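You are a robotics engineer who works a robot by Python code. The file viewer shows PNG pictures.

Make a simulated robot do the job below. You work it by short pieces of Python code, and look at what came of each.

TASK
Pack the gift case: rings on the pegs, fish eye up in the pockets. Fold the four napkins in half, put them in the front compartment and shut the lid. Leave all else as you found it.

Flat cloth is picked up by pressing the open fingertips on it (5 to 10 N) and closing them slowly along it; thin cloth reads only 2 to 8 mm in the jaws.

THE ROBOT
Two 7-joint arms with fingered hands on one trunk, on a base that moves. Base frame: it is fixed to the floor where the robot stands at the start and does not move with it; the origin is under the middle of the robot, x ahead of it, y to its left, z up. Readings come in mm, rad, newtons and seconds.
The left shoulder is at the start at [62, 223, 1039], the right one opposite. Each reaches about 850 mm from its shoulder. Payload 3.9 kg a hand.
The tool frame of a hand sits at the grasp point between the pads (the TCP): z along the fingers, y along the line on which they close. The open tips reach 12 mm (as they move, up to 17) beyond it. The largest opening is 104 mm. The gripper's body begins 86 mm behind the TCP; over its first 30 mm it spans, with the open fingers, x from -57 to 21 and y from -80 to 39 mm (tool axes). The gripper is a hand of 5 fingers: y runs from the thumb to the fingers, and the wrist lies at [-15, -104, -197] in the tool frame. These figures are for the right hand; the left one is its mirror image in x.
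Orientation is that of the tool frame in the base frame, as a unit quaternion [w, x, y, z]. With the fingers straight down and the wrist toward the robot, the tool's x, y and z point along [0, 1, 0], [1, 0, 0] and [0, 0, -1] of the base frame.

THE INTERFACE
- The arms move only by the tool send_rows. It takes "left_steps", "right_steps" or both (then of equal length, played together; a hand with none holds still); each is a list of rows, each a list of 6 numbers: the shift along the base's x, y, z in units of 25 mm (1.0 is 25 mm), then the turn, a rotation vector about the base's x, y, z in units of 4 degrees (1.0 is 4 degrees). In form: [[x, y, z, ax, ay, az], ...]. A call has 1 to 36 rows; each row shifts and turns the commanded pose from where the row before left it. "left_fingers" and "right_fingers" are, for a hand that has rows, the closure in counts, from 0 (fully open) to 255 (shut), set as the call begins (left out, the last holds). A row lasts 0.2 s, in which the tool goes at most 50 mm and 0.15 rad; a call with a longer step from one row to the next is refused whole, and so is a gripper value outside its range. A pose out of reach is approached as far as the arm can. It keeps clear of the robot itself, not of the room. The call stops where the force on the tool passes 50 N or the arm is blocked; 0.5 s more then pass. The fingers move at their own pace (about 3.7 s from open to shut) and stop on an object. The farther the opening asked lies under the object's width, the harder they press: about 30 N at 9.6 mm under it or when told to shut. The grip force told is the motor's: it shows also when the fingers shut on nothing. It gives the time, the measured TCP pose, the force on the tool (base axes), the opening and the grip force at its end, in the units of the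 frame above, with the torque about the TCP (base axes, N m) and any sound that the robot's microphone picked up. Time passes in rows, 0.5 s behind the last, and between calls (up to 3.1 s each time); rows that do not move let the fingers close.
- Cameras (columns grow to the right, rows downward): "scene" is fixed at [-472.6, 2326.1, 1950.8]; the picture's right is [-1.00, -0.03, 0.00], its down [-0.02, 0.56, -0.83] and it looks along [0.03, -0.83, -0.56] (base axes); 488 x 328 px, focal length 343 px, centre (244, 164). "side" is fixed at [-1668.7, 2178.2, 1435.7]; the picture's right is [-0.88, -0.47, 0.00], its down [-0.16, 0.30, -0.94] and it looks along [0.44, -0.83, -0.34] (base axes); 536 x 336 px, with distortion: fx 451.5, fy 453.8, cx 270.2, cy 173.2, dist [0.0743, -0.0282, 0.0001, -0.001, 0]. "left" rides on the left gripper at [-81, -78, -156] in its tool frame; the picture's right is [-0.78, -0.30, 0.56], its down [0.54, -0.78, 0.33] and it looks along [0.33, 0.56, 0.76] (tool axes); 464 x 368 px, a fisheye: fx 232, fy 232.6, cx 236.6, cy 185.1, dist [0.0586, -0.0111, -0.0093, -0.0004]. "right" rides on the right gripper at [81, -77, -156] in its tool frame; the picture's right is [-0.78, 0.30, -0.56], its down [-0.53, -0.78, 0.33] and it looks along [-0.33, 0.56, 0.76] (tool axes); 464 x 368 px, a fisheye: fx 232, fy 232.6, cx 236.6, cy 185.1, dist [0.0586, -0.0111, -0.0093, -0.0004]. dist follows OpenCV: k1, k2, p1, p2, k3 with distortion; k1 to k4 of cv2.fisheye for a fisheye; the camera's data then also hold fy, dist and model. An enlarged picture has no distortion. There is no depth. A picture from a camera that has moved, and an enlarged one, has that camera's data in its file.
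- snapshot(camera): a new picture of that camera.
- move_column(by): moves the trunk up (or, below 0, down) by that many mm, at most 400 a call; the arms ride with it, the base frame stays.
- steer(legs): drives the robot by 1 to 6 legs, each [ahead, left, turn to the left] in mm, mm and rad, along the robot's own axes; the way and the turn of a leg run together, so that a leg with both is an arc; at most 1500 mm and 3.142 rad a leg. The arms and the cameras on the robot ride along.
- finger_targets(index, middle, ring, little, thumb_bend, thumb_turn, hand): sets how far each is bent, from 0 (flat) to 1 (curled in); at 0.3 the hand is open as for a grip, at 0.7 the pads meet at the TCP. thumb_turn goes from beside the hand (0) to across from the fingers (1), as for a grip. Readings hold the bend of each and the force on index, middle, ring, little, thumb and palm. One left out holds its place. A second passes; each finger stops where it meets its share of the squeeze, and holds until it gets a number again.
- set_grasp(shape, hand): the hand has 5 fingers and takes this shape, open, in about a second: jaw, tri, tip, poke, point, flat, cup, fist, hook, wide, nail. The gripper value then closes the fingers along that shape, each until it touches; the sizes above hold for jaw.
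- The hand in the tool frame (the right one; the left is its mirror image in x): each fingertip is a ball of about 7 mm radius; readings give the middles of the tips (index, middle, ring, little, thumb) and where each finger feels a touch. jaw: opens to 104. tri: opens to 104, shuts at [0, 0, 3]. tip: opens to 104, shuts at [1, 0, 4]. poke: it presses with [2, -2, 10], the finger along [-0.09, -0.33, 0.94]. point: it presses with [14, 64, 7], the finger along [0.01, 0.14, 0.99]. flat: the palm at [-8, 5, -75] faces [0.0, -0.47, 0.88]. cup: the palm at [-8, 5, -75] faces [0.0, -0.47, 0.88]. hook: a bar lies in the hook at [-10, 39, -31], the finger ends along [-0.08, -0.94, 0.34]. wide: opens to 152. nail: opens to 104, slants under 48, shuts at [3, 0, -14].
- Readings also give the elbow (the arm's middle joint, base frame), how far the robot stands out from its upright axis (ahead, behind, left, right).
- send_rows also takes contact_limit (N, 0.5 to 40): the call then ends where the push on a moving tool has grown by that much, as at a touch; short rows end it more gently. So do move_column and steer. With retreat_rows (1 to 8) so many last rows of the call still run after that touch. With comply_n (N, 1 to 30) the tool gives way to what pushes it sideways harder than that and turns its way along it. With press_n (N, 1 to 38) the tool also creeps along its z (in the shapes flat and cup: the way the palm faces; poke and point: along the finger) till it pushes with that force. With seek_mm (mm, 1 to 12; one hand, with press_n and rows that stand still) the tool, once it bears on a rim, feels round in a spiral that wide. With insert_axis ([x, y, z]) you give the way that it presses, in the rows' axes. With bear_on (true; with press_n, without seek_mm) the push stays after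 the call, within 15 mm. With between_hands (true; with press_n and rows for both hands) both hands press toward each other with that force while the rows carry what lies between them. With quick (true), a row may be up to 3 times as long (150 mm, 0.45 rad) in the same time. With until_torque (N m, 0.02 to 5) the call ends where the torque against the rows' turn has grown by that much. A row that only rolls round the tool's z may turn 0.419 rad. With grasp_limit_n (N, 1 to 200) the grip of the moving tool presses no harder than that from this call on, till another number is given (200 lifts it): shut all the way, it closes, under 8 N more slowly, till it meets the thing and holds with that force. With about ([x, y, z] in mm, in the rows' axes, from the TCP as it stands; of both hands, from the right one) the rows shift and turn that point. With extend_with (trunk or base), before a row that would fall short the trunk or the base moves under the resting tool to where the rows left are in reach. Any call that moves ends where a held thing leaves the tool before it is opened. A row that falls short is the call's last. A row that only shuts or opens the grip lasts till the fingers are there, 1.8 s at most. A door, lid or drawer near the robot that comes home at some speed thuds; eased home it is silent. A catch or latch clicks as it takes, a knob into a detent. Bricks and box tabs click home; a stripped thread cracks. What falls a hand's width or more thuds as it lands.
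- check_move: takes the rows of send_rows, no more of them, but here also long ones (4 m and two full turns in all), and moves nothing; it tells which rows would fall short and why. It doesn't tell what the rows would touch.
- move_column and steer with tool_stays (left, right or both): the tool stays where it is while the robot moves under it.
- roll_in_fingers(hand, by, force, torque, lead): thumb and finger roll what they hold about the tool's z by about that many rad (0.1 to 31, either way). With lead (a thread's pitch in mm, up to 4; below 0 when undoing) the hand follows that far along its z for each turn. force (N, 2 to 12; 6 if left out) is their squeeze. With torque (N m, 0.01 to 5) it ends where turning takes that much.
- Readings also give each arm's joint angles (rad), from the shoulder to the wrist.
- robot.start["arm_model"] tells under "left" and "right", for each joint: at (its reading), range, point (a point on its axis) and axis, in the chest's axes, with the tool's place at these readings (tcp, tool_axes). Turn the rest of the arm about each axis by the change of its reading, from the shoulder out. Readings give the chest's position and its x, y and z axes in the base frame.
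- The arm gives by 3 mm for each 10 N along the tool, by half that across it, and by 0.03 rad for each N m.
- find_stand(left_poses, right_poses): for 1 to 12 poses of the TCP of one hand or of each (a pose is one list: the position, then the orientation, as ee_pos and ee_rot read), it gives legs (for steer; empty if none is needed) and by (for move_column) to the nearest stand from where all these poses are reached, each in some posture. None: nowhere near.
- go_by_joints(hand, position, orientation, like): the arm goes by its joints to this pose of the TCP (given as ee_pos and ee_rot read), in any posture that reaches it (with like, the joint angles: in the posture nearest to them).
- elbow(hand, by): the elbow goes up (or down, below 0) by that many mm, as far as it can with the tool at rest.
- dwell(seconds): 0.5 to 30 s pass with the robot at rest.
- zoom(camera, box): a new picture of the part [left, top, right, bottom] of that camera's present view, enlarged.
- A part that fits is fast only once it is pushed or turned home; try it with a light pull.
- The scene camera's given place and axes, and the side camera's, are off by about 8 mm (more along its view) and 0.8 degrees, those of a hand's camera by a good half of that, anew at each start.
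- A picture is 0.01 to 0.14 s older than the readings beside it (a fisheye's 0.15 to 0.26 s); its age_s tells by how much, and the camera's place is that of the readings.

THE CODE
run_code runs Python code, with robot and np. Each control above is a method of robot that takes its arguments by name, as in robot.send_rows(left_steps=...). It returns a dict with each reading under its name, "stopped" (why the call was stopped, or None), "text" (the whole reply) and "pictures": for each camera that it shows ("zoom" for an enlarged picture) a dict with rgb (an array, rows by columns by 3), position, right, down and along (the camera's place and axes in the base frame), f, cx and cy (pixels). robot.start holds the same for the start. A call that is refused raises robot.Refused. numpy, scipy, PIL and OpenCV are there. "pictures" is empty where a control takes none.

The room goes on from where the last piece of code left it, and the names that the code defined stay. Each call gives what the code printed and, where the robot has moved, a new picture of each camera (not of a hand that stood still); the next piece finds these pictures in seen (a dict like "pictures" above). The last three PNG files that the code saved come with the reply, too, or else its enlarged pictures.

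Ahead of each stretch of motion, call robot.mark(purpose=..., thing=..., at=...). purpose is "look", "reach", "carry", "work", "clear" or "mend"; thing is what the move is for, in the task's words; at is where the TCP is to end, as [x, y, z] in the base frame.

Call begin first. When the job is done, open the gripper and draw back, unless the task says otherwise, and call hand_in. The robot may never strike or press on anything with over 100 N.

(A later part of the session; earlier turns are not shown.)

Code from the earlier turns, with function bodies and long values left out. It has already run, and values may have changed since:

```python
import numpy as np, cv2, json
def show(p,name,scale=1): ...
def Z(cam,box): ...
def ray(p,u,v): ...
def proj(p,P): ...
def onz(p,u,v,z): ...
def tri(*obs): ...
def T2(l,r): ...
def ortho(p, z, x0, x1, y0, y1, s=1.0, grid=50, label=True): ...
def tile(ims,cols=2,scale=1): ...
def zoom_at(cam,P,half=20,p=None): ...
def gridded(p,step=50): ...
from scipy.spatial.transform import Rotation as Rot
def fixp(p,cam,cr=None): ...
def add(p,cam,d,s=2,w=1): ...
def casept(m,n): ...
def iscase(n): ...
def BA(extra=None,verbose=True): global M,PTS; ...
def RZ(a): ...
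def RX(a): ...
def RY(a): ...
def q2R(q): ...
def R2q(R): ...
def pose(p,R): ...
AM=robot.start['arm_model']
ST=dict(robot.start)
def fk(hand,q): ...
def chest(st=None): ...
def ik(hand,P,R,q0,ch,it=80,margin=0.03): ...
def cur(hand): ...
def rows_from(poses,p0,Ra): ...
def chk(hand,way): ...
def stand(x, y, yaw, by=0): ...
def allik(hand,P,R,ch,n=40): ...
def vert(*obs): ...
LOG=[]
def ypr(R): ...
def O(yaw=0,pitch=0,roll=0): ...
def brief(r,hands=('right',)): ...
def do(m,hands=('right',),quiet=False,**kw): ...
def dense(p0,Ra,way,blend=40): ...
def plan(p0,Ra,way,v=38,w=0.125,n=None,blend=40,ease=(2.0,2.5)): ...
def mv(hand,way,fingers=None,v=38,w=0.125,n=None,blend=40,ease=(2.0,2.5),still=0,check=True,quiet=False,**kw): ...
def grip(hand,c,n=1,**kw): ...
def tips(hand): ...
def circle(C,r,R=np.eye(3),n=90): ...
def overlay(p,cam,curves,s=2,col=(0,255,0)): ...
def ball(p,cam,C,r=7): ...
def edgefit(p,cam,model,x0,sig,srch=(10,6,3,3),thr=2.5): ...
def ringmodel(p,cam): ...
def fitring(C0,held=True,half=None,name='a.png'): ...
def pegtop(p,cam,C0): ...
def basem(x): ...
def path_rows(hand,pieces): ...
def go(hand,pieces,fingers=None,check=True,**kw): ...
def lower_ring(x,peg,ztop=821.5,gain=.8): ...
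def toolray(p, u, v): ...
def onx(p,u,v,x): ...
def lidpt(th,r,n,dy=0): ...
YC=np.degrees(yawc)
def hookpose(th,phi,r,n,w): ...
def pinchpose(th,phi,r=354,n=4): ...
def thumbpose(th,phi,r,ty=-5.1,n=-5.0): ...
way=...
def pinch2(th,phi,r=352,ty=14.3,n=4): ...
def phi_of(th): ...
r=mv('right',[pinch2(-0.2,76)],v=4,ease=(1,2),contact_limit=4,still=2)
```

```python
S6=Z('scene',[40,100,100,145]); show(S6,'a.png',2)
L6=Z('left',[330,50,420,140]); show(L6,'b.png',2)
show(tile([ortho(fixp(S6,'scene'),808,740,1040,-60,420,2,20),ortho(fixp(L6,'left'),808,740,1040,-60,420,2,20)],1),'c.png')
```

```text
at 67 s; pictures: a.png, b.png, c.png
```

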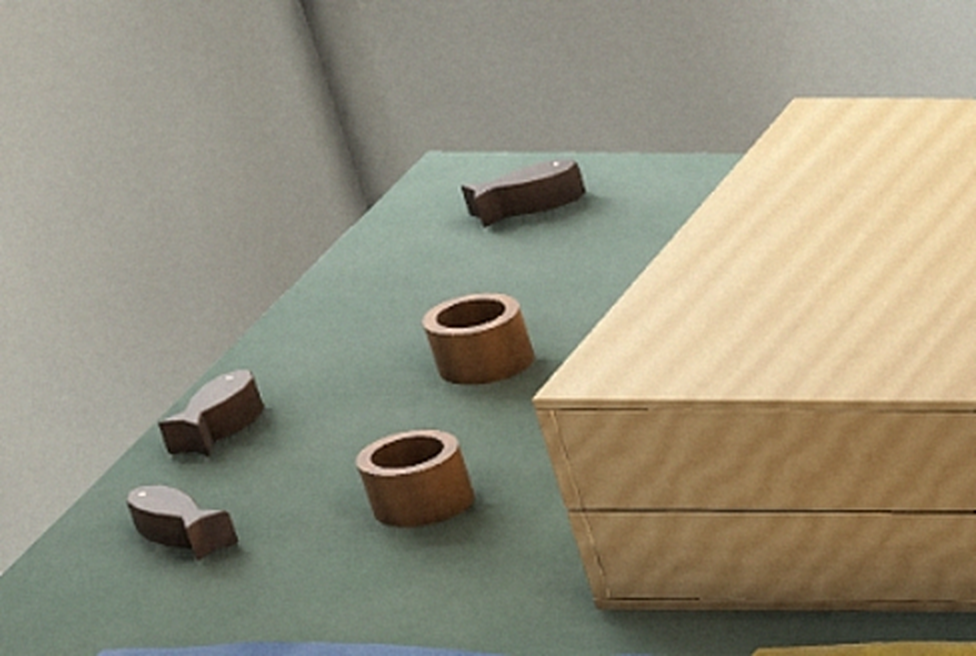

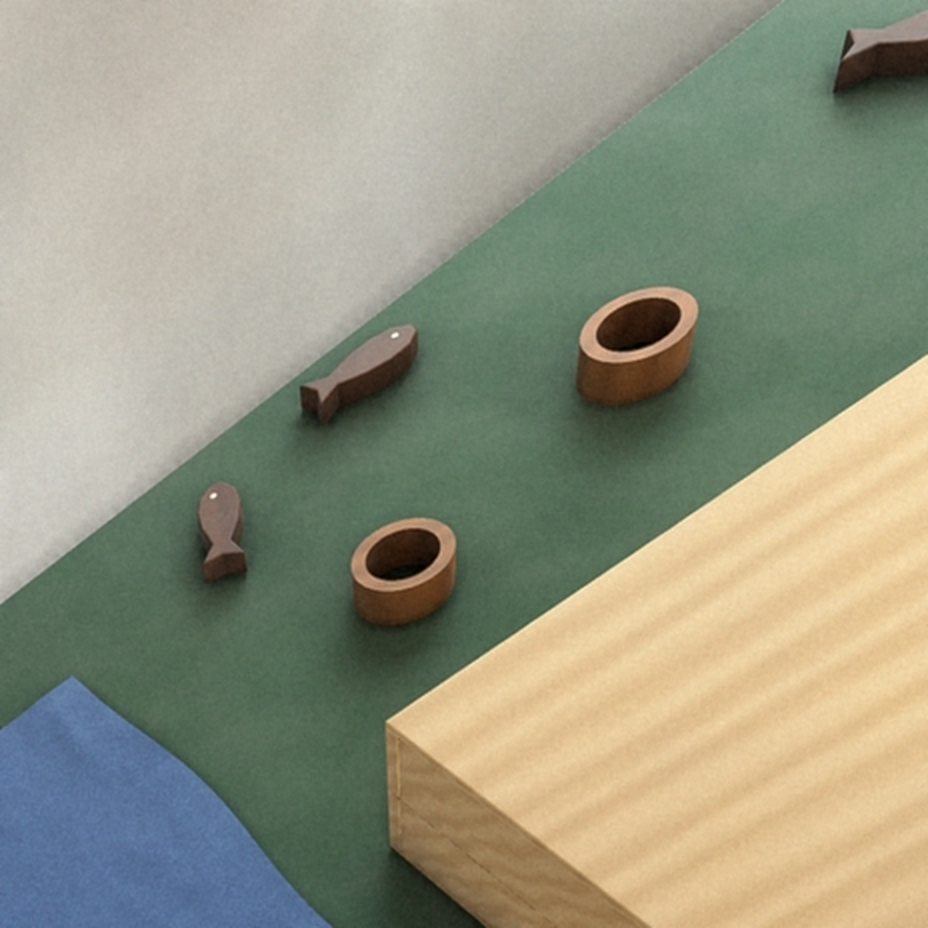

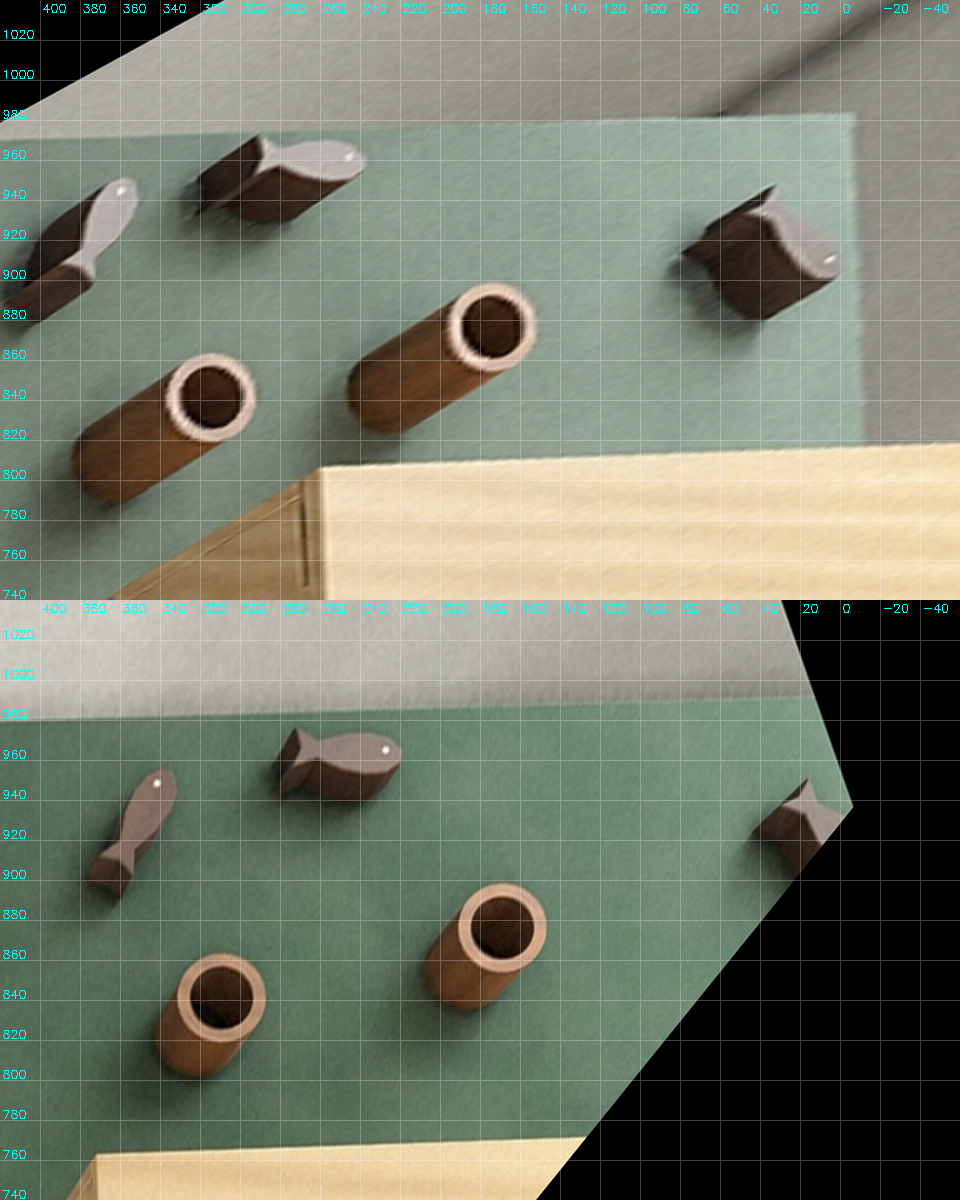

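```python
def stand(x,y,yaw,by=0):
    pit=np.interp(by,[-165,0,220],[28,10.5,0]); cx=np.interp(by,[-165,0,220],[125,23,-29])
    return RZ(yaw)@np.array([cx,0,1046+by])+[x,y,0], RZ(yaw)@RY(pit)
T_=[('ring3',[841,311,802],O(25)),('spot1',[570,20,802],O(0)),('ring4',[877,171,802],O(15)),('spot2',[635,15,802],O(0)),('fish3',[937,346,795],O(63)),('spot3',[755,0,795],O(5)),('fish4',[971,243,795],O(-2)),('spot4',[815,-10,795],O(5)),('fishF',[932,-4,795],O(-45)),('spot5',[875,-20,795],O(5))]
for yb,ps,by in ((400,50,-40),(400,40,-60)):
    ch=stand(78,yb,ps,by); q=np.array([1.6,.8,-1.5,1.2,1.3,-1,.3]); print('shoulder',ch[1]@[39.5,-223,0]+ch[0])
    for nm,P,R in T_:
        q,e,pts=ik('right',P,R,q,ch); print('  ',nm,round(e),q.round(2).tolist(),pts[3].round(),pts[5].round(),round(np.linalg.norm(pts[5]-pts[1])))
print(robot.find_stand(right_poses=[pose(P,R) for _,P,R in T_])['text'])
p,R=cur('right')
out=[(p+[-22,0,2],R),([345,232,930],O(2,72)),([470,235,1040],O(5,55)),([640,250,1060],O(10,15))]
print(chk('right',[(P,R) for P,R in plan(p,R,out)]).split('\n')[0])
```

```text
shoulder [304.1 322.5 995.9]
   ring3 0 [1.66, 1.82, -1.44, 1.67, 1.39, -0.92, 0.36] [ 513.   68. 1009.] [753. 253. 999.] 453
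   spot1 55 [2.71, 2.54, -1.21, 1.86, 1.03, -1.98, -0.22] [351.  62. 800.] [ 530.  -17. 1031.] 409
   ring4 0 [2.94, 2.02, -2.03, 1.37, 1.04, -1.37, -0.06] [505.  90. 878.] [780. 129. 999.] 512
   spot2 7 [2.94, 2.54, -1.27, 1.9, 0.84, -1.97, -0.32] [382. 100. 767.] [ 538.   -4. 1006.] 401
   fish3 0 [2.35, 1.28, -2.51, 0.73, 2.56, -1.03, -1.09] [ 607.  199. 1035.] [903. 246. 992.] 603
   spot3 0 [2.63, 2.34, -1.48, 1.49, 1.05, -1.51, -0.26] [399.  47. 843.] [652. -24. 992.] 490
   fish4 0 [2.67, 1.5, -2.54, 1.03, 1.37, -0.91, 0.52] [ 578.  140. 1012.] [866. 232. 992.] 568
   spot4 0 [2.73, 2.17, -1.55, 1.21, 0.98, -1.45, -0.35] [454.  61. 865.] [712. -34. 992.] 541
   fishF 0 [2.94, 1.74, -2.27, 0.73, 0.75, -1.22, 0.73] [551. 108. 955.] [847.  59. 992.] 603
   spot5 0 [2.86, 1.95, -1.65, 0.82, 0.96, -1.33, -0.48] [510.  82. 907.] [772. -44. 992.] 593
shoulder [296.3 292.1 974.5]
   ring3 0 [1.75, 1.56, -1.38, 1.65, 1.34, -1.04, 0.4] [525.  55. 976.] [753. 253. 999.] 458
   spot1 14 [2.85, 2.54, -1.37, 2.11, 1.09, -1.98, -0.08] [315.  42. 762.] [ 482.    2. 1011.] 346
   ring4 0 [2.94, 1.75, -2.35, 1.39, 1.28, -1.17, 0.13] [500.  37. 930.] [780. 129. 999.] 510
   spot2 0 [2.8, 2.47, -1.5, 2.0, 1.05, -1.78, -0.04] [325.  29. 779.] [531.  -0. 999.] 374
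   fish3 0 [2.22, 1.03, -2.35, 0.68, 2.61, -1.05, -1.05] [ 606.  193. 1025.] [903. 246. 992.] 608
   spot3 0 [2.78, 2.19, -1.71, 1.57, 1.08, -1.52, -0.13] [396.  12. 834.] [652. -24. 992.] 475
   fish4 0 [2.48, 1.18, -2.52, 1.0, 1.63, -0.81, 0.57] [ 581.  140. 1039.] [866. 232. 992.] 572
   spot4 0 [2.88, 2.03, -1.85, 1.29, 1.07, -1.42, -0.2] [443.  19. 863.] [712. -34. 992.] 528
   fishF 0 [2.65, 1.42, -2.54, 0.79, 1.27, -1.08, 0.93] [ 545.   79. 1005.] [847.  59. 992.] 597
   spot5 0 [2.93, 1.81, -2.08, 0.92, 1.24, -1.24, -0.29] [489.  31. 917.] [772. -44. 992.] 582
legs: None
by: None
every row is in reach
at 67 s; pictures: scene, side
```

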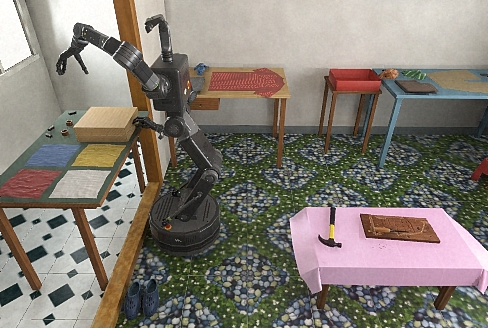

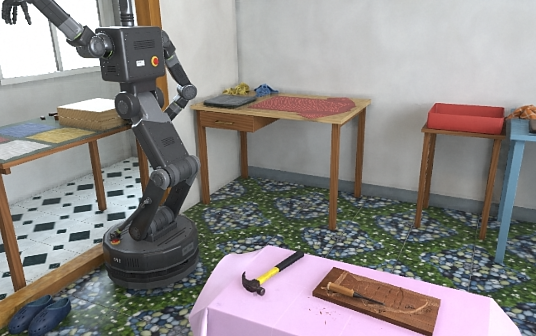

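```python
p,R=cur('right'); SHUTPOSE=(p.copy(),R.copy())
robot.mark(purpose='clear',thing='lid',at=[345.,234.,900.])
r=go('right',[([(p+[-3,0,-1],R)],dict(n=2,ease=(.5,.5))),([(p+[-28,0,3],R,12),([345,232,925],O(2,70),40),([470,240,1010],O(8,45),60),([690,280,985],O(20,0))],dict(v=36,ease=(3,2)))],fingers=175)
robot.mark(purpose='reach',thing='third ring',at=[841.,311.,803.])
r=do('move_column',by=-280,tool_stays='right',hands=('right','left'))
print(r['chest position'],r['chest axes'],r['trunk travel left (down, up)'],r['stands out'])
```

```text
t=72.3 stop=None base=[41.8, 452.4, 0.0]
  right p=[691.1, 280.2, 984.2] ypr=[20.2 -0.3 -0.1] F=[0.0, 0.0, 0.0] open=31.0 grip=0.0 ff=[0.0, 0.1, 0.0, 0.1, 0.0, 0.1] elbow=[329.0, 92.0, 1163.0] q=[1.17, 0.48, -1.08, 1.12, 0.99, -1.04, 0.21]
  extra {"right joints allow a turn about the tool's z of": [1.571, -0.873]}
t=76.9 stop=None base=[41.8, 452.4, 0.0]
  right p=[690.3, 280.4, 985.3] ypr=[20.2 -0.3 -0.1] F=[0.1, -0.1, -0.2] open=31.0 grip=0.0 ff=[0.1, 0.0, 0.1, 0.0, 0.0, 0.0] elbow=[421.0, 75.0, 991.0] q=[1.9, 0.52, -0.88, 1.37, 1.17, -1.68, 0.35]
  left p=[431.3, 715.6, 1087.7] ypr=[ 0.   0.1 -0.2] F=[0.1, 0.5, 0.0] open=103.5 grip=0.0 ff=[0.0, 0.0, 0.0, 0.0, 0.0, 0.0] elbow=[112.0, 921.0, 1182.0] q=[0.46, 2.25, 0.65, 2.0, 2.13, -1.38, 0.74]
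[95.1, 450.4, 978.9] [[0.9579, -0.0018, -0.2872], [0.0017, 1.0, -0.0006], [0.2872, 0.0001, 0.9579]] [-106.0, 286.0] [710.0, 440.0, 550.0, 450.0]
at 77 s; pictures: scene, right, left, side
```

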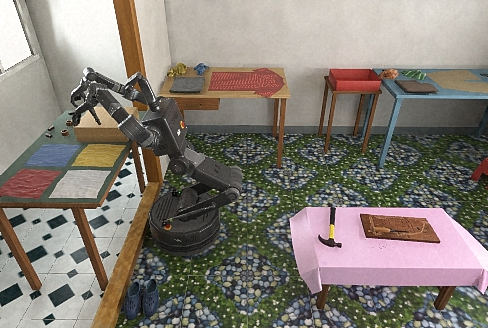

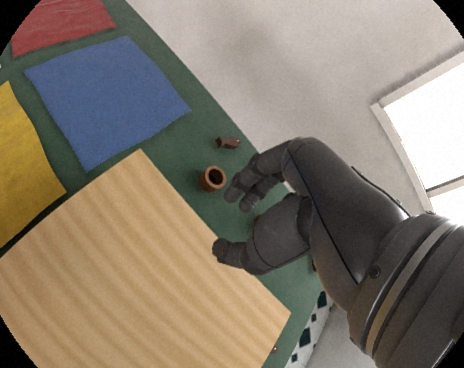

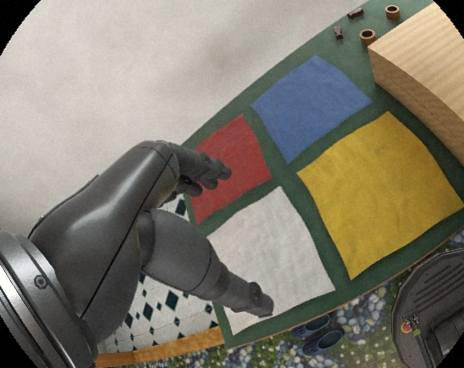

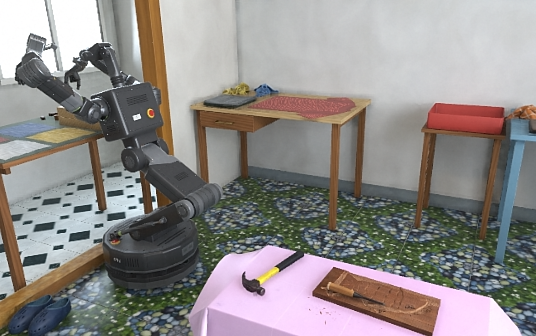

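```python
def leg_to(x,y,yawdeg):
    bx,by_,h=ST['robot x, y, heading']; c_,Rc_=chest(); h=np.arctan2(Rc_[1,0],Rc_[0,0]); t=np.radians(yawdeg)-h
    d=np.array([x-bx,y-by_]); a=h+t/2; k=np.sinc(t/2/np.pi)
    return [float((d[0]*np.cos(a)+d[1]*np.sin(a))/k),float((-d[0]*np.sin(a)+d[1]*np.cos(a))/k),float(t)]
r=do('steer',legs=[leg_to(76,447,31)],tool_stays='right')
print(r['chest position'],r['chest axes']); c_,Rc_=chest(); print('shoulder',Rc_@[39.5,-223,0]+c_)
x3,info,pz,m=fitring(np.array([841,311,808.3]),held=False); print(x3,info); show(overlay(pz,'right',m(x3)),'a.png')
```

```text
t=81.9 stop=None base=[74.0, 443.5, 0.535]
  right p=[690.4, 275.6, 983.9] ypr=[19.8 -0.5  0.1] F=[0.1, -0.2, -0.1] open=31.0 grip=0.0 ff=[0.1, 0.0, 0.0, 0.1, 0.0, 0.1] elbow=[473.0, 43.0, 977.0] q=[1.65, 1.47, -0.59, 1.9, 1.44, -1.78, 0.52]
[120.8, 470.6, 980.1] [[0.8243, 0.4897, -0.2841], [-0.5106, 0.8598, 0.0006], [0.2446, 0.1446, 0.9588]]
shoulder [267.2 298.2 968.7]
[840.3 308.8 808.3  -0.   -0. ] (160, 160, 0.25)
at 82 s; pictures: scene, right, left, side, a.png
```

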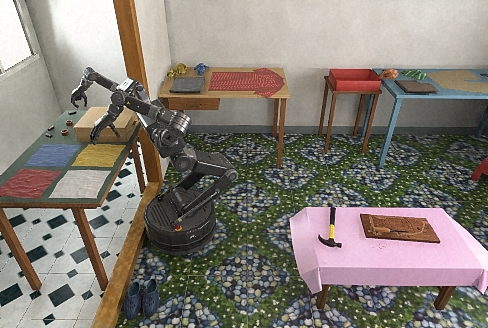

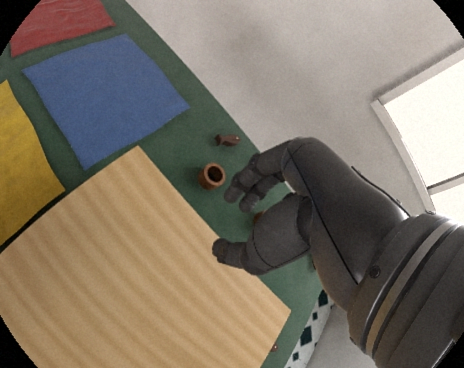

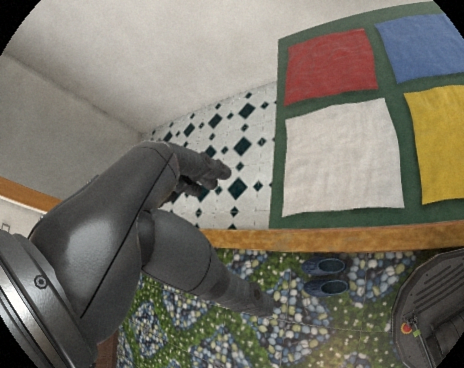

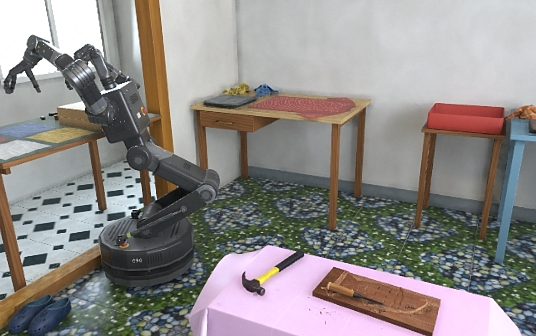

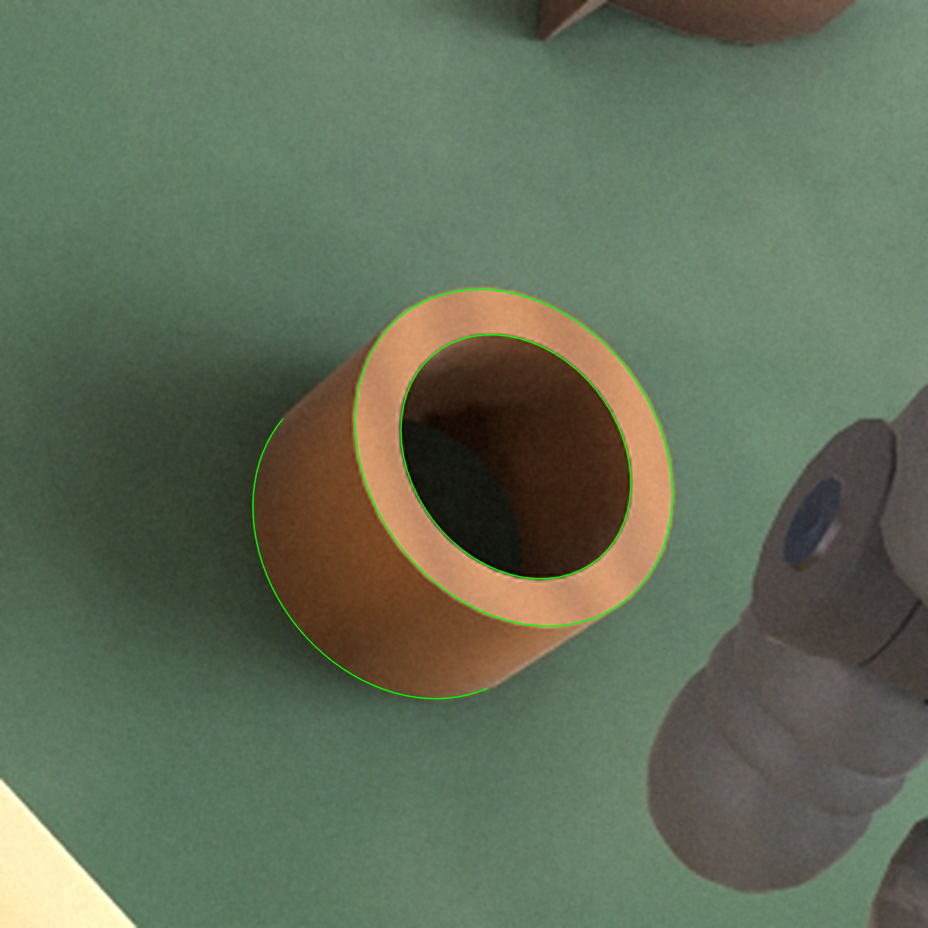

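```python
SP1=np.array([637,15,803.]); SP2=np.array([572,25,803.])
seq=[([840,309,880],O(20)),([840,309,803],O(20)),([830,295,930],O(18)),([645,25,930],O(0)),(SP1,O(0)),([645,25,925],O(0)),([877,170,880],O(10)),([877,170,803],O(10)),([860,160,930],O(10)),([580,30,930],O(-5)),(SP2,O(-5))]
print(chk('right',seq).split('\n')[0])
def pick_ring(C,yaw,via,v=32):
    R=O(yaw); T=np.array([C[0],C[1],802.7])+R@[0,.5,0]
    mv('right',via+[(T+[0,0,35],R,12),(T,R)],fingers=100,v=v,ease=(2,4))
    x,info,pz,m=fitring(np.array([C[0],C[1],808.3]),held=False); print('ring',x,info)
    assert np.linalg.norm(x[:2]-cur('right')[0][:2])<4.5 and info[0]>100
    r=grip('right',185,n=5,grasp_limit_n=10,quiet=True); print('held',r['right_opening'],r['right_finger forces'])
    assert 33<r['right_opening']<41
pick_ring(x3,20,[([830,305,920],O(20),50)])
F3a=zoom_at('right',[937,346,790],22); F4a=zoom_at('right',[971,243,790],22)
robot.mark(purpose='carry',thing='third ring (out from under the lid)',at=SP1.tolist())
r=mv('right',[([838,305,932],O(19),45),([700,110,932],O(6))],v=36)
```

```text
every row is in reach
t=84.7 stop=stopped in row 8 (right hand): the arm was blocked (forearm on something outside); the commanded pose is now the measured one base=[73.8, 443.7, 0.535]
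  right p=[823.9, 299.4, 909.7] ypr=[19.7 -0.   0. ] F=[0.0, -0.2, 0.2] open=63.2 grip=0.0 ff=[0.0, 0.1, 0.0, 0.0, 0.0, 0.0] elbow=[521.0, 92.0, 956.0] q=[1.61, 1.26, -0.79, 1.52, 1.22, -1.5, 0.33]
  extra {"right joints allow a turn about the tool's z of": [2.269, -1.571], 'the right forearm leant on something, up to 53 N': '', 'hardest press of base, trunk or arm so far': '51 N', 'stops so far': 1, 'stopped in row 8 (right hand)': 'the arm was blocked (forearm on something outside); the commanded pose is now the measured one'}
ring [840.1 306.1 810.    0.   -0.5] (160, 160, 0.24)
Traceback (most recent call last):
  File "code45", line 12, in <module>
    pick_ring(x3,20,[([830,305,920],O(20),50)])
    ~~~~~~~~~^^^^^^^^^^^^^^^^^^^^^^^^^^^^^^^^^^
  File "code45", line 9, in pick_ring
    assert np.linalg.norm(x[:2]-cur('right')[0][:2])<4.5 and info[0]>100
           ^^^^^^^^^^^^^^^^^^^^^^^^^^^^^^^^^^^^^^^^^^^^^^^^^^^^^^^^^^^^^
AssertionError
at 85 s; hardest press of base, trunk or arm so far: 51 N; pictures: scene, right, side, 177_zoom.png
```

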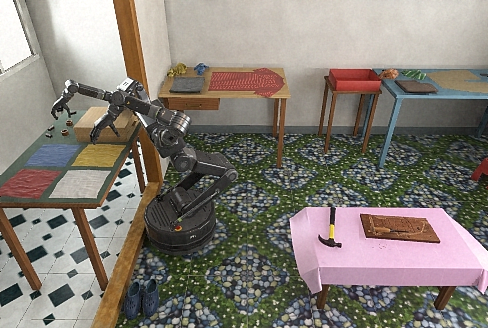

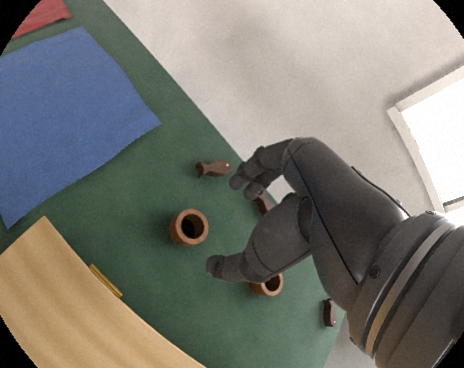

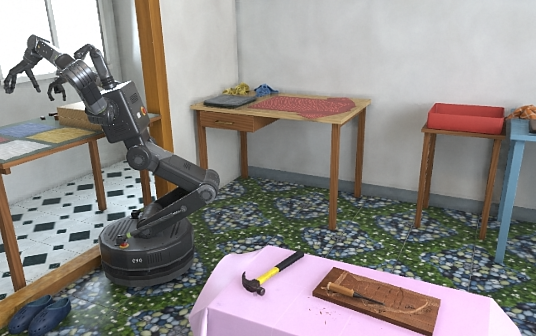

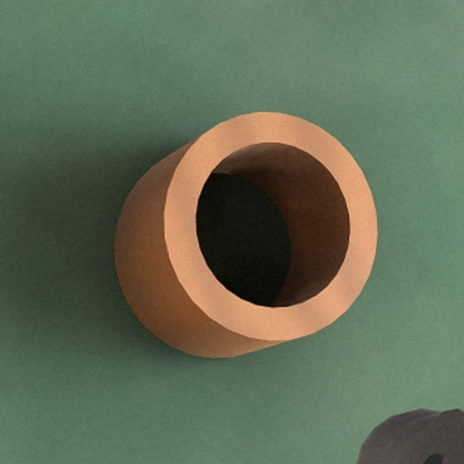

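```python
print(LOG[-1][2]['text'][-900:])
def casecurves(th=0):
    m=dict(M); m['th']=np.radians(th)
    c_=lambda *n: np.array([casept(m,k) for k in n])
    return [c_('oFL','oFR','oBR','oBL','oFL'),c_('bFR','bFL','bBL'),c_('cFR','cFL','cBL')]
def densify(cs,n=20): return [np.vstack([np.linspace(a,b,n) for a,b in zip(c_[:-1],c_[1:])]) for c_ in cs]
sd=Z('side',[20,40,170,150]); show(overlay(sd,'side',densify(casecurves())),'a.png')
sn=Z('scene',[50,75,160,150]); show(overlay(sn,'scene',densify(casecurves())),'b.png')
rh=robot.snapshot(camera='right')['pictures']['right']; show(overlay(rh,'right',densify(casecurves())[:1]),'c.png')
```

```text
shape: tri
right_bend: [0.46, 0.46, 0.95, 0.96, 0.46, 1.0]
right_finger forces: [0.0, 0.1, 0.0, 0.0, 0.0, 0.0]
right_fingertips: [[8.5, 38.1, 4.4], [-9.3, 37.4, 4.3], [-25.0, -7.2, -54.9], [-36.1, -7.4, -62.2], [-0.1, -39.0, 2.6]]
right_joint angles: [1.613, 1.264, -0.794, 1.517, 1.223, -1.497, 0.328]
right_elbow: [521.0, 92.0, 956.0]
right joints allow a turn about the tool's z of: [2.269, -1.571]
the right forearm leant on something, up to 53 N
trunk travel left (down, up): [-107.0, 285.0]
robot x, y, heading: [73.8, 443.7, 0.535]
stands out: [640.0, 440.0, 550.0, 600.0]
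chest position: [121.1, 470.3, 980.6]
chest axes: [[0.8243, 0.4901, -0.2835], [-0.5107, 0.8597, 0.0013], [0.2443, 0.1437, 0.959]]
hardest press of base, trunk or arm so far: 51 N
stops so far: 1
stopped in row 8 (right hand): the arm was blocked (forearm on something outside); the commanded pose is now the measured one
at 85 s; hardest press of base, trunk or arm so far: 51 N; pictures: a.png, b.png, c.png
```

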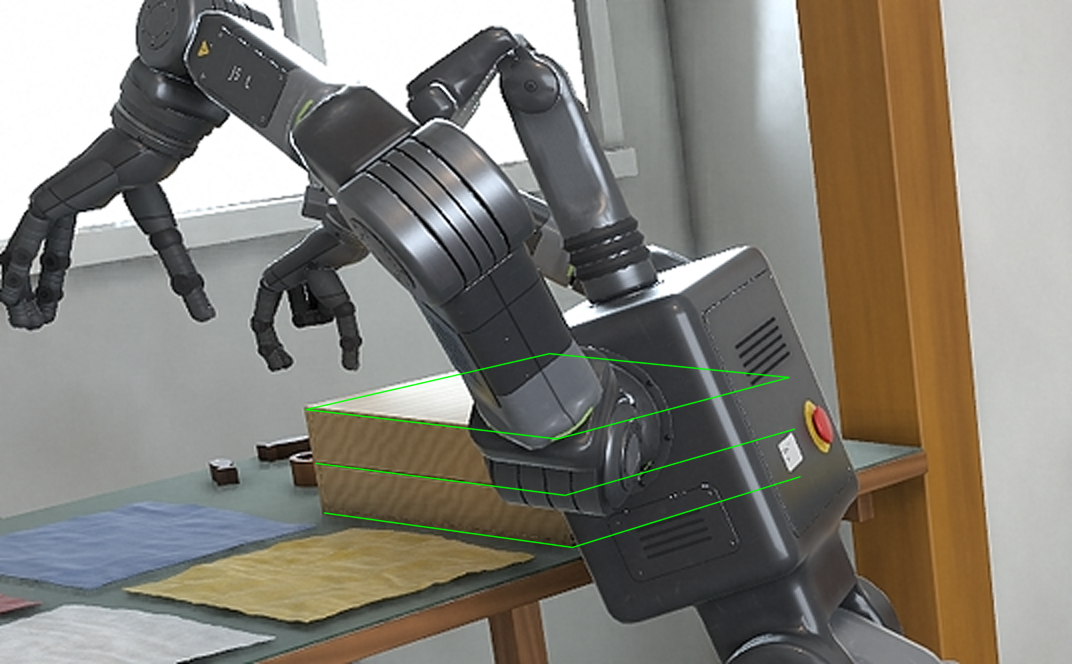

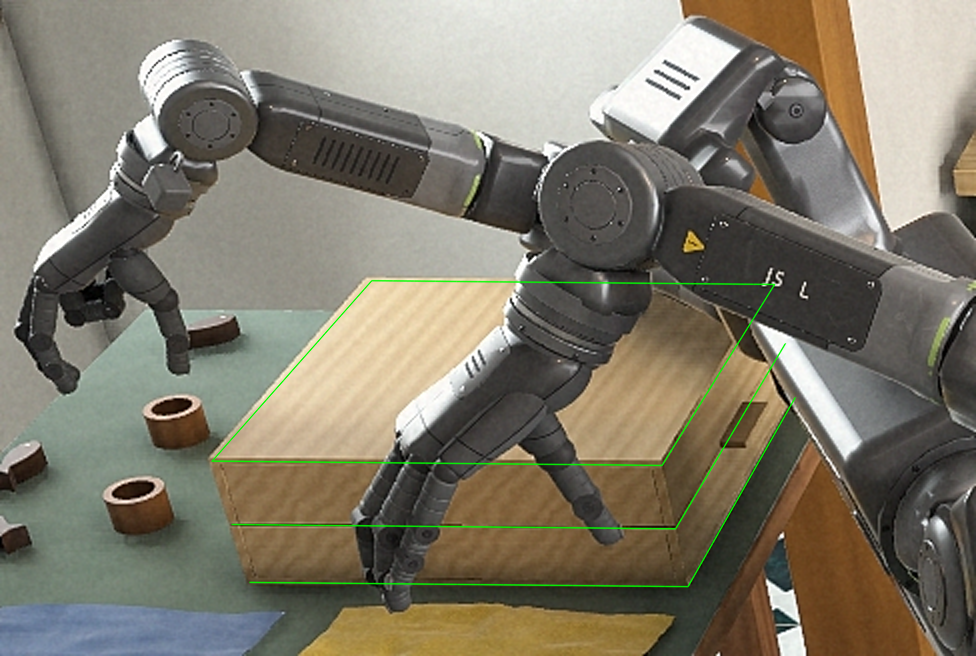

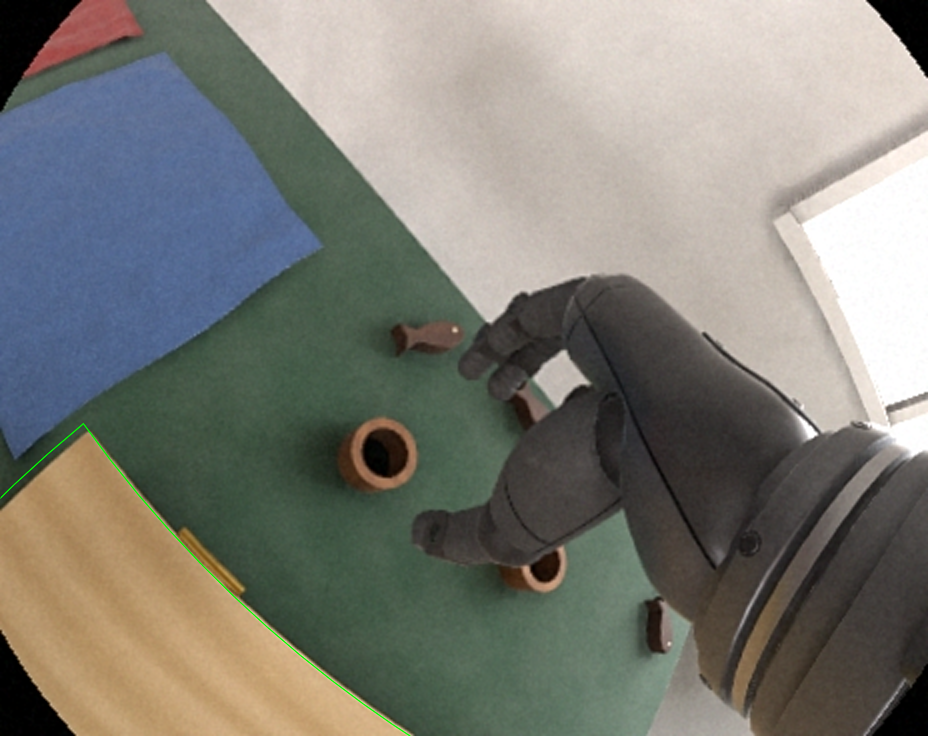

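```python
def simrows(hand,rows,st,Wt=np.ones(7),bias=0.0,qref=None):
    p=np.array(st[hand+'_ee_pos'],float); R=q2R(st[hand+'_ee_rot']); q=np.array(st[hand+'_joint angles'],float); c_,Rc_=chest(st)
    rg=np.array(AM[hand]['range']); out=[]; Wi=np.diag(1/Wt)
    for r_ in rows:
        p=p+np.array(r_[:3])*25; R=Rot.from_rotvec(np.radians(np.array(r_[3:])*4)).as_matrix()@R
        P=Rc_.T@(p-c_); Rr=Rc_.T@R
        for k in range(6):
            pp,Rt,pts,axs=fk(hand,q); e=np.r_[P-pp,Rot.from_matrix(Rr@Rt.T).as_rotvec()*200]
            J=np.vstack([np.cross(axs,pp-pts).T,axs.T*200]); Jp=Wi@J.T@np.linalg.inv(J@Wi@J.T+25*np.eye(6)); dq=Jp@e
            if k==0 and bias: dq+=(np.eye(7)-Jp@J)@(bias*((rg.mean(1) if qref is None else qref)-q))
            q=np.clip(q+np.clip(dq,-.3,.3),rg[:,0]+.02,rg[:,1]-.02)
        pts=fk(hand,q)[2]; out.append((q.copy(),pts@Rc_.T+c_,p.copy(),R.copy()))
    return out
prev=None
for m_,kw,res_ in LOG:
    if m_=='send_rows' and prev is not None and 'right_steps' in kw and not res_['stopped'] and np.abs(np.sum(kw['right_steps'],0)[:3]).max()>2:
        a=[simrows('right',kw['right_steps'],prev,bias=b_)[-1][1][3]-res_['right_elbow'] for b_ in (0,.02,.06)]
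        print(len(kw['right_steps']),res_['right_elbow'],*[v.round() for v in a])
    prev=res_
```

```text
9 [161.0, -96.0, 1031.0] [ 1. -2.  1.] [ 0. -1. -6.] [ -0.  -1. -19.]
13 [326.0, -13.0, 1022.0] [ 2.  1. -5.] [  5.   8. -32.] [ 11.  25. -67.]
9 [321.0, -17.0, 1030.0] [ 1. -1.  0.] [  5.   4. -23.] [ 12.  18. -58.]
13 [86.0, -101.0, 1047.0] [ 0. -1. -4.] [ 2. -1.  6.] [ 5. -0. 23.]
16 [368.0, 37.0, 1019.0] [ 2.  2. -7.] [  5.  12. -34.] [  9.  32. -64.]
7 [354.0, 17.0, 1029.0] [ 1. -1. -3.] [  4.   5. -24.] [  9.  20. -58.]
15 [352.0, 166.0, 1159.0] [ 2. -1.  2.] [ 2.  7. -3.] [ 2. 17. -8.]
10 [343.0, 123.0, 1166.0] [ 1. -1. -0.] [ 2.  6. -5.] [  3.  16. -11.]
18 [172.0, 35.0, 1035.0] [ 1.  1. -1.] [-1.  9. -8.] [ -2.  20. -17.]
19 [8.0, 48.0, 1000.0] [-63. 281. -22.] [-76. 259. -24.] [-93. 205. -26.]
19 [329.0, 92.0, 1163.0] [-1. -1.  3.] [-2.  2. -3.] [ -4.   9. -16.]
at 85 s; hardest press of base, trunk or arm so far: 51 N; pictures: none, as the robot has not moved
```

```python
LID=[0.0]
def boxes():
    Rz=RZ(YC); o=np.array([M['cx']+1.5,M['cy'],M['tz']]); B={}
    B['case']=(o+Rz@[M['L']/2,M['W']/2,M['H']/2],Rz,np.array([M['L'],M['W'],M['H']])/2)
    Rl=Rz@RY(LID[0]); B['lid']=(lidpt(LID[0],4.5+M['L']/2,27),Rl,np.array([M['L'],M['W'],54])/2)
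    B['table']=(np.array([674,472,740.]),RZ(1.8),np.array([328,548,40.]))
    B['post']=(np.array([433,-596,1000.]),RZ(1.8),np.array([57,500,1000.])); B['post']=(np.array([432,-596,1000.]),np.eye(3),np.array([57,500,1000.]))
    B['wall']=(np.array([1590,400,1000.]),RZ(1.8),np.array([500,2000,1000.]))
    return B
def dbox(P,b):
    d=np.abs((P-b[0])@b[1])-b[2]; return np.linalg.norm(np.maximum(d,0),axis=-1)+np.minimum(d.max(-1),0)
def bodies(hand,pts,p,R):
    s=1 if hand=='right' else -1; T=lambda v: p+R@np.array([v[0]*s,v[1],v[2]])
    L_=lambda a,b,n=6: np.linspace(a,b,n)
    return {'upper':(L_(pts[1],pts[3]),58),'elbow':(pts[3][None],70),'fore':(L_(pts[3],pts[5],8),48),'wrist':(L_(pts[5],pts[6],2),48),'cam':(T([81,-77,-166])[None],28),
            'palm':(np.array([T([0,-15,-100]),T([-35,-15,-100]),T([0,15,-85]),T([-35,15,-85]),T([-10,-50,-120])]),26)}
def clearance(hand,sim,skip=()):
    B=boxes(); w={}
    for k,(q,pts,p,R) in enumerate(sim):
        for bn,(P,r_) in bodies(hand,pts,p,R).items():
            for on,b in B.items():
                if on in skip: continue
                d=dbox(P,b).min()-r_
                if d<w.get((bn,on),(1e9,))[0]: w[(bn,on)]=(d,k)
    return sorted([(round(float(v[0])),k[0],k[1],v[1]) for k,v in w.items()])
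def guard(hand,rows,skip=(),least=8):
    sim=simrows(hand,rows,ST); c_=clearance(hand,sim,skip); print('  clear:',c_[:3],'elbow->',sim[-1][1][3].round())
    if c_[0][0]<least: raise RuntimeError('too close %s'%(c_[:3],))
def go(hand,pieces,fingers=None,check=True,skip=(),least=8,quiet=False,**kw):
    rows=path_rows(hand,pieces); assert len(rows)<=36,len(rows)
    if check:
        t=robot.check_move(**{hand+'_steps':rows})['text']
        if 'every row is in reach' not in t: raise RuntimeError(t)
        guard(hand,rows,skip,least)
    a={hand+'_steps':rows}
    if fingers is not None: a[hand+'_fingers']=int(fingers)
    r=do('send_rows',hands=(hand,),quiet=quiet,**a,**kw)
    if r['stopped'] and 'as was asked' not in r['stopped']: raise RuntimeError(r['stopped'])
    return r
def mv(hand,way,fingers=None,v=38,w=0.125,n=None,blend=40,ease=(2.0,2.5),still=0,**kw):
    return go(hand,[(way,dict(v=v,w=w,n=n,blend=blend,ease=ease))]+([('hold',still)] if still else []),fingers,**kw)
sim=simrows('right',LOG[-1][1]['right_steps'],LOG[-2][2]); print([(s_[1][3][2].round(),clearance('right',[s_])[0][:3]) for s_ in sim[3:9]])
def swivel(hand,st,dz):
    # predicted state after elbow(by=dz)
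    q=np.array(st[hand+'_joint angles'],float); ch=chest(st); P=np.array(st[hand+'_ee_pos'],float); R=q2R(st[hand+'_ee_rot'])
    z0=(fk(hand,q)[2][3]@ch[1].T+ch[0])[2]
    for k in range(400):
        p,Rt,pts,axs=fk(hand,q); z=(ch[1]@pts[3]+ch[0])[2]
        if (z-z0-dz)*np.sign(dz)>=0: break
        J=np.vstack([np.cross(axs,p-pts).T,axs.T*200]); n=np.linalg.svd(J)[2][-1]
        g=(ch[1]@(np.cross(axs[:3],pts[3]-pts[:3]).T@n[:3]))[2]
        q=ik(hand,P,R,q+n*np.sign(g*dz)*.02,ch)[0]
    s2=dict(st); s2[hand+'_joint angles']=q; return s2
def trial(hand,st,seq,skip=()):
    st=dict(st)
    for nm,way in seq:
        p0=np.array(st[hand+'_ee_pos'],float); Ra=q2R(st[hand+'_ee_rot'])
        sim=simrows(hand,rows_from(plan(p0,Ra,way,v=30),p0,Ra),st); q,pts,p,R=sim[-1]; ch=chest(st)
        err=max(np.linalg.norm(ch[1]@fk(hand,s_[0])[0]+ch[0]-s_[2]) for s_ in sim)
        print('  %-7s err %2d'%(nm,err),q.round(2).tolist(),pts[3].round(),clearance(hand,sim,skip)[:2])
        st[hand+'_joint angles']=q; st[hand+'_ee_pos']=p; st[hand+'_ee_rot']=R2q(R)
    return st
def hop(a,ya,b,yb,z=930): return [([a[0],a[1],z],ya),([b[0],b[1],z],yb),(b,yb)]
its=[('ring3',[840,307,803],O(20)),('sp1',[637,15,803],O(0)),('ring4',[877,168,803],O(10)),('sp2',[572,25,803],O(-5)),('fish3',[937,344,795],O(63,0,0)@RY(0)),('sp3',[755,5,795],O(5)),('fish4',[971,240,795],O(-2)),('sp4',[812,-5,795],O(5)),('fishF',[932,-6,795],O(-45,6)),('sp5',[868,-12,795],O(5,6))]
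def mkseq(its,p0,R0_):
    seq=[]
    for nm,P,R in its: seq.append((nm,hop(p0,R0_,P,R,930 if p0[1]>60 or P[1]>60 else 840))); p0,R0_=P,R
    return seq
for dz in (120,200):
    print('elbow +',dz); trial('right',swivel('right',ST,dz),mkseq(its,*cur('right')))
```

```text
[(np.float64(961.0), (6, 'elbow', 'lid')), (np.float64(955.0), (1, 'elbow', 'lid')), (np.float64(949.0), (-5, 'elbow', 'lid')), (np.float64(942.0), (-12, 'elbow', 'lid')), (np.float64(935.0), (-19, 'elbow', 'lid')), (np.float64(930.0), (-25, 'elbow', 'lid'))]
elbow + 120
  ring3   err  1 [2.68, 1.23, -2.55, 1.54, 1.54, -0.81, 0.47] [ 504.   82. 1045.] [(43, 'wrist', 'lid', 7), (58, 'palm', 'lid', 7)]
  sp1     err  4 [2.93, 2.3, -1.73, 1.9, 1.03, -1.74, -0.03] [317.  27. 789.] [(-32, 'elbow', 'table', 19), (-26, 'upper', 'lid', 14)]
  ring4   err  0 [2.48, 1.41, -2.22, 1.25, 1.54, -0.94, 0.21] [485.  53. 998.] [(-32, 'elbow', 'table', 1), (-25, 'upper', 'lid', 6)]
  sp2     err 10 [2.76, 2.44, -1.58, 2.12, 1.11, -1.76, 0.09] [256.  27. 783.] [(-26, 'upper', 'lid', 11), (1, 'elbow', 'lid', 11)]
  fish3   err 69 [1.88, 0.56, -1.82, 0.05, 2.43, -1.41, -1.29] [596. 309. 970.] [(-5, 'upper', 'lid', 9), (7, 'elbow', 'table', 3)]
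  sp3     err 1444 [-1.13, -0.38, -2.55, 0.05, -2.84, -1.99, 2.98] [-56. 258. 941.] [(-44, 'elbow', 'table', 6), (-32, 'upper', 'table', 6)]
  fish4   err 1333 [-1.13, -0.38, -2.55, 0.05, -2.84, -1.99, 2.98] [-56. 258. 941.] [(56, 'cam', 'lid', 0), (60, 'palm', 'lid', 0)]
  sp4     err 1331 [-1.13, -0.38, -2.55, 0.05, -2.84, -1.99, 2.98] [-56. 258. 941.] [(51, 'cam', 'lid', 19), (74, 'palm', 'table', 19)]
  fishF   err 1342 [-1.13, -0.38, -2.55, 0.05, -2.84, -1.99, 2.98] [-56. 258. 941.] [(57, 'cam', 'lid', 0), (75, 'palm', 'table', 12)]
  sp5     err 1340 [-1.13, -0.38, -2.55, 0.05, -2.84, -1.99, 2.98] [-56. 258. 941.] [(55, 'cam', 'lid', 11), (75, 'palm', 'table', 11)]
elbow + 200
  ring3   err  0 [2.68, 1.23, -2.55, 1.54, 1.54, -0.81, 0.47] [ 504.   82. 1045.] [(43, 'wrist', 'lid', 7), (58, 'palm', 'lid', 7)]
  sp1     err  4 [2.93, 2.3, -1.73, 1.9, 1.03, -1.74, -0.03] [317.  27. 789.] [(-32, 'elbow', 'table', 19), (-26, 'upper', 'lid', 14)]
  ring4   err  0 [2.48, 1.41, -2.22, 1.25, 1.54, -0.94, 0.21] [485.  53. 998.] [(-32, 'elbow', 'table', 1), (-25, 'upper', 'lid', 6)]
  sp2     err 10 [2.76, 2.44, -1.58, 2.12, 1.11, -1.76, 0.09] [256.  27. 783.] [(-26, 'upper', 'lid', 11), (1, 'elbow', 'lid', 11)]
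  fish3   err 69 [1.88, 0.56, -1.82, 0.05, 2.43, -1.41, -1.29] [596. 309. 970.] [(-5, 'upper', 'lid', 9), (7, 'elbow', 'table', 3)]
  sp3     err 1444 [-1.13, -0.38, -2.55, 0.05, -2.84, -1.99, 2.98] [-56. 258. 941.] [(-44, 'elbow', 'table', 6), (-32, 'upper', 'table', 6)]
  fish4   err 1333 [-1.13, -0.38, -2.55, 0.05, -2.84, -1.99, 2.98] [-56. 258. 941.] [(56, 'cam', 'lid', 0), (60, 'palm', 'lid', 0)]
  sp4     err 1331 [-1.13, -0.38, -2.55, 0.05, -2.84, -1.99, 2.98] [-56. 258. 941.] [(51, 'cam', 'lid', 19), (74, 'palm', 'table', 19)]
  fishF   err 1342 [-1.13, -0.38, -2.55, 0.05, -2.84, -1.99, 2.98] [-56. 258. 941.] [(57, 'cam', 'lid', 0), (75, 'palm', 'table', 12)]
  sp5     err 1340 [-1.13, -0.38, -2.55, 0.05, -2.84, -1.99, 2.98] [-56. 258. 941.] [(55, 'cam', 'lid', 11), (75, 'palm', 'table', 11)]
at 85 s; hardest press of base, trunk or arm so far: 51 N; pictures: none, as the robot has not moved
```

```python
def stand(x,y,yaw,by=0):
    pit=np.interp(by,[-165,-60,0,220],[29,16.6,10.5,0]); cx=np.interp(by,[-165,-60,0,220],[115,54,23,-29]); cz=np.interp(by,[-165,-60,0,220],[855,980,1046,1271])
    return RZ(yaw)@np.array([cx,0,cz])+[x,y,0], RZ(yaw)@RY(pit)
def fake(hand,x,y,yaw,by,P,R,q1):
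    ch=stand(x,y,yaw,by); q=np.array([q1,1.0,-1.3,1.3,1.3,-1.1,.3])
    for k in range(25):
        q[0]=q1; q,e,_=ik(hand,P,R,q,ch)
    s2=dict(ST); s2.update({'chest position':ch[0],'chest axes':ch[1].T,hand+'_joint angles':q,hand+'_ee_pos':np.array(P,float),hand+'_ee_rot':R2q(R)}); return s2
def score(hand,st,seq,skip=()):
    st=dict(st); E=0; Cm=(999,); marg=9; rg=np.array(AM[hand]['range'])
    for nm,way in seq:
        p0=np.array(st[hand+'_ee_pos'],float); Ra=q2R(st[hand+'_ee_rot'])
        sim=simrows(hand,rows_from(plan(p0,Ra,way,v=48,w=.15,ease=(.5,.5)),p0,Ra),st); q,pts,p,R=sim[-1]; ch=chest(st)
        E=max(E,max(np.linalg.norm(ch[1]@fk(hand,s_[0])[0]+ch[0]-s_[2]) for s_ in sim)); marg=min(marg,min(min((s_[0]-rg[:,0]).min(),(rg[:,1]-s_[0]).min()) for s_ in sim))
        c_=[k for k in clearance(hand,sim,skip) if k[1] in('upper','elbow','fore')][0]; Cm=min(Cm,c_[:3]+(nm,))
        if E>8: return round(E),nm
        st[hand+'_joint angles']=q; st[hand+'_ee_pos']=p; st[hand+'_ee_rot']=R2q(R)
    return round(E),round(marg,2),Cm
import time; t0=time.time()
P0=np.array([824,299,930.])
print('rings')
for yb,ps,by in [(445,31,20),(445,31,80),(450,20,20),(450,20,80),(450,12,20)]:
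    for q1 in (1.4,1.7): print(yb,ps,by,q1,score('right',fake('right',76,yb,ps,by,P0,O(20),q1),mkseq(its[:4],P0,O(20))))
print('fish')
fits=[('fish3',[937,344,795],O(63,0,-12)),('sp3',[755,5,795],O(5,0,-12))]+its[6:]
print(O(63,0,-12)[:,2])
for yb,ps,by in [(400,45,0),(420,45,20),(400,55,20),(370,45,20),(420,40,-10)]:
    for q1 in (1.5,1.8): print(yb,ps,by,q1,score('right',fake('right',76,yb,ps,by,P0,O(20),q1),mkseq(fits,P0,O(20))))
print(time.time()-t0)
```

```text
rings
445 31 20 1.4 (0, np.float64(0.12), (7, 'elbow', 'post', 'sp1'))
445 31 20 1.7 (0, np.float64(0.17), (4, 'elbow', 'post', 'ring4'))
445 31 80 1.4 (0, np.float64(0.24), (2, 'elbow', 'post', 'sp1'))
445 31 80 1.7 (0, np.float64(0.22), (1, 'elbow', 'post', 'ring4'))
450 20 20 1.4 (0, np.float64(0.34), (-3, 'elbow', 'lid', 'ring3'))
450 20 20 1.7 (0, np.float64(0.43), (-5, 'elbow', 'post', 'ring4'))
450 20 80 1.4 (0, np.float64(0.46), (-3, 'elbow', 'post', 'ring4'))
450 20 80 1.7 (0, np.float64(0.46), (-4, 'elbow', 'post', 'ring4'))
450 12 20 1.4 (78, 'ring4')
450 12 20 1.7 (0, np.float64(0.47), (-6, 'elbow', 'post', 'sp2'))
fish
[ 0.2 -0.1 -1. ]
400 45 0 1.5 (0, np.float64(0.35), (-3, 'elbow', 'post', 'sp3'))
400 45 0 1.8 (0, np.float64(0.37), (-5, 'elbow', 'post', 'fish4'))
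420 45 20 1.5 (0, np.float64(0.36), (14, 'elbow', 'post', 'sp3'))
420 45 20 1.8 (0, np.float64(0.37), (13, 'elbow', 'post', 'fish4'))
400 55 20 1.5 (0, np.float64(0.13), (25, 'elbow', 'post', 'sp3'))
400 55 20 1.8 (0, np.float64(0.13), (25, 'elbow', 'post', 'sp3'))
370 45 20 1.5 (0, np.float64(0.39), (-33, 'elbow', 'post', 'fish4'))
370 45 20 1.8 (0, np.float64(0.4), (-35, 'elbow', 'post', 'fish4'))
420 40 -10 1.5 (0, np.float64(0.45), (6, 'elbow', 'post', 'sp3'))
420 40 -10 1.8 (0, np.float64(0.48), (3, 'elbow', 'post', 'fish4'))
2.18233585357666
at 85 s; hardest press of base, trunk or arm so far: 51 N; pictures: none, as the robot has not moved
```

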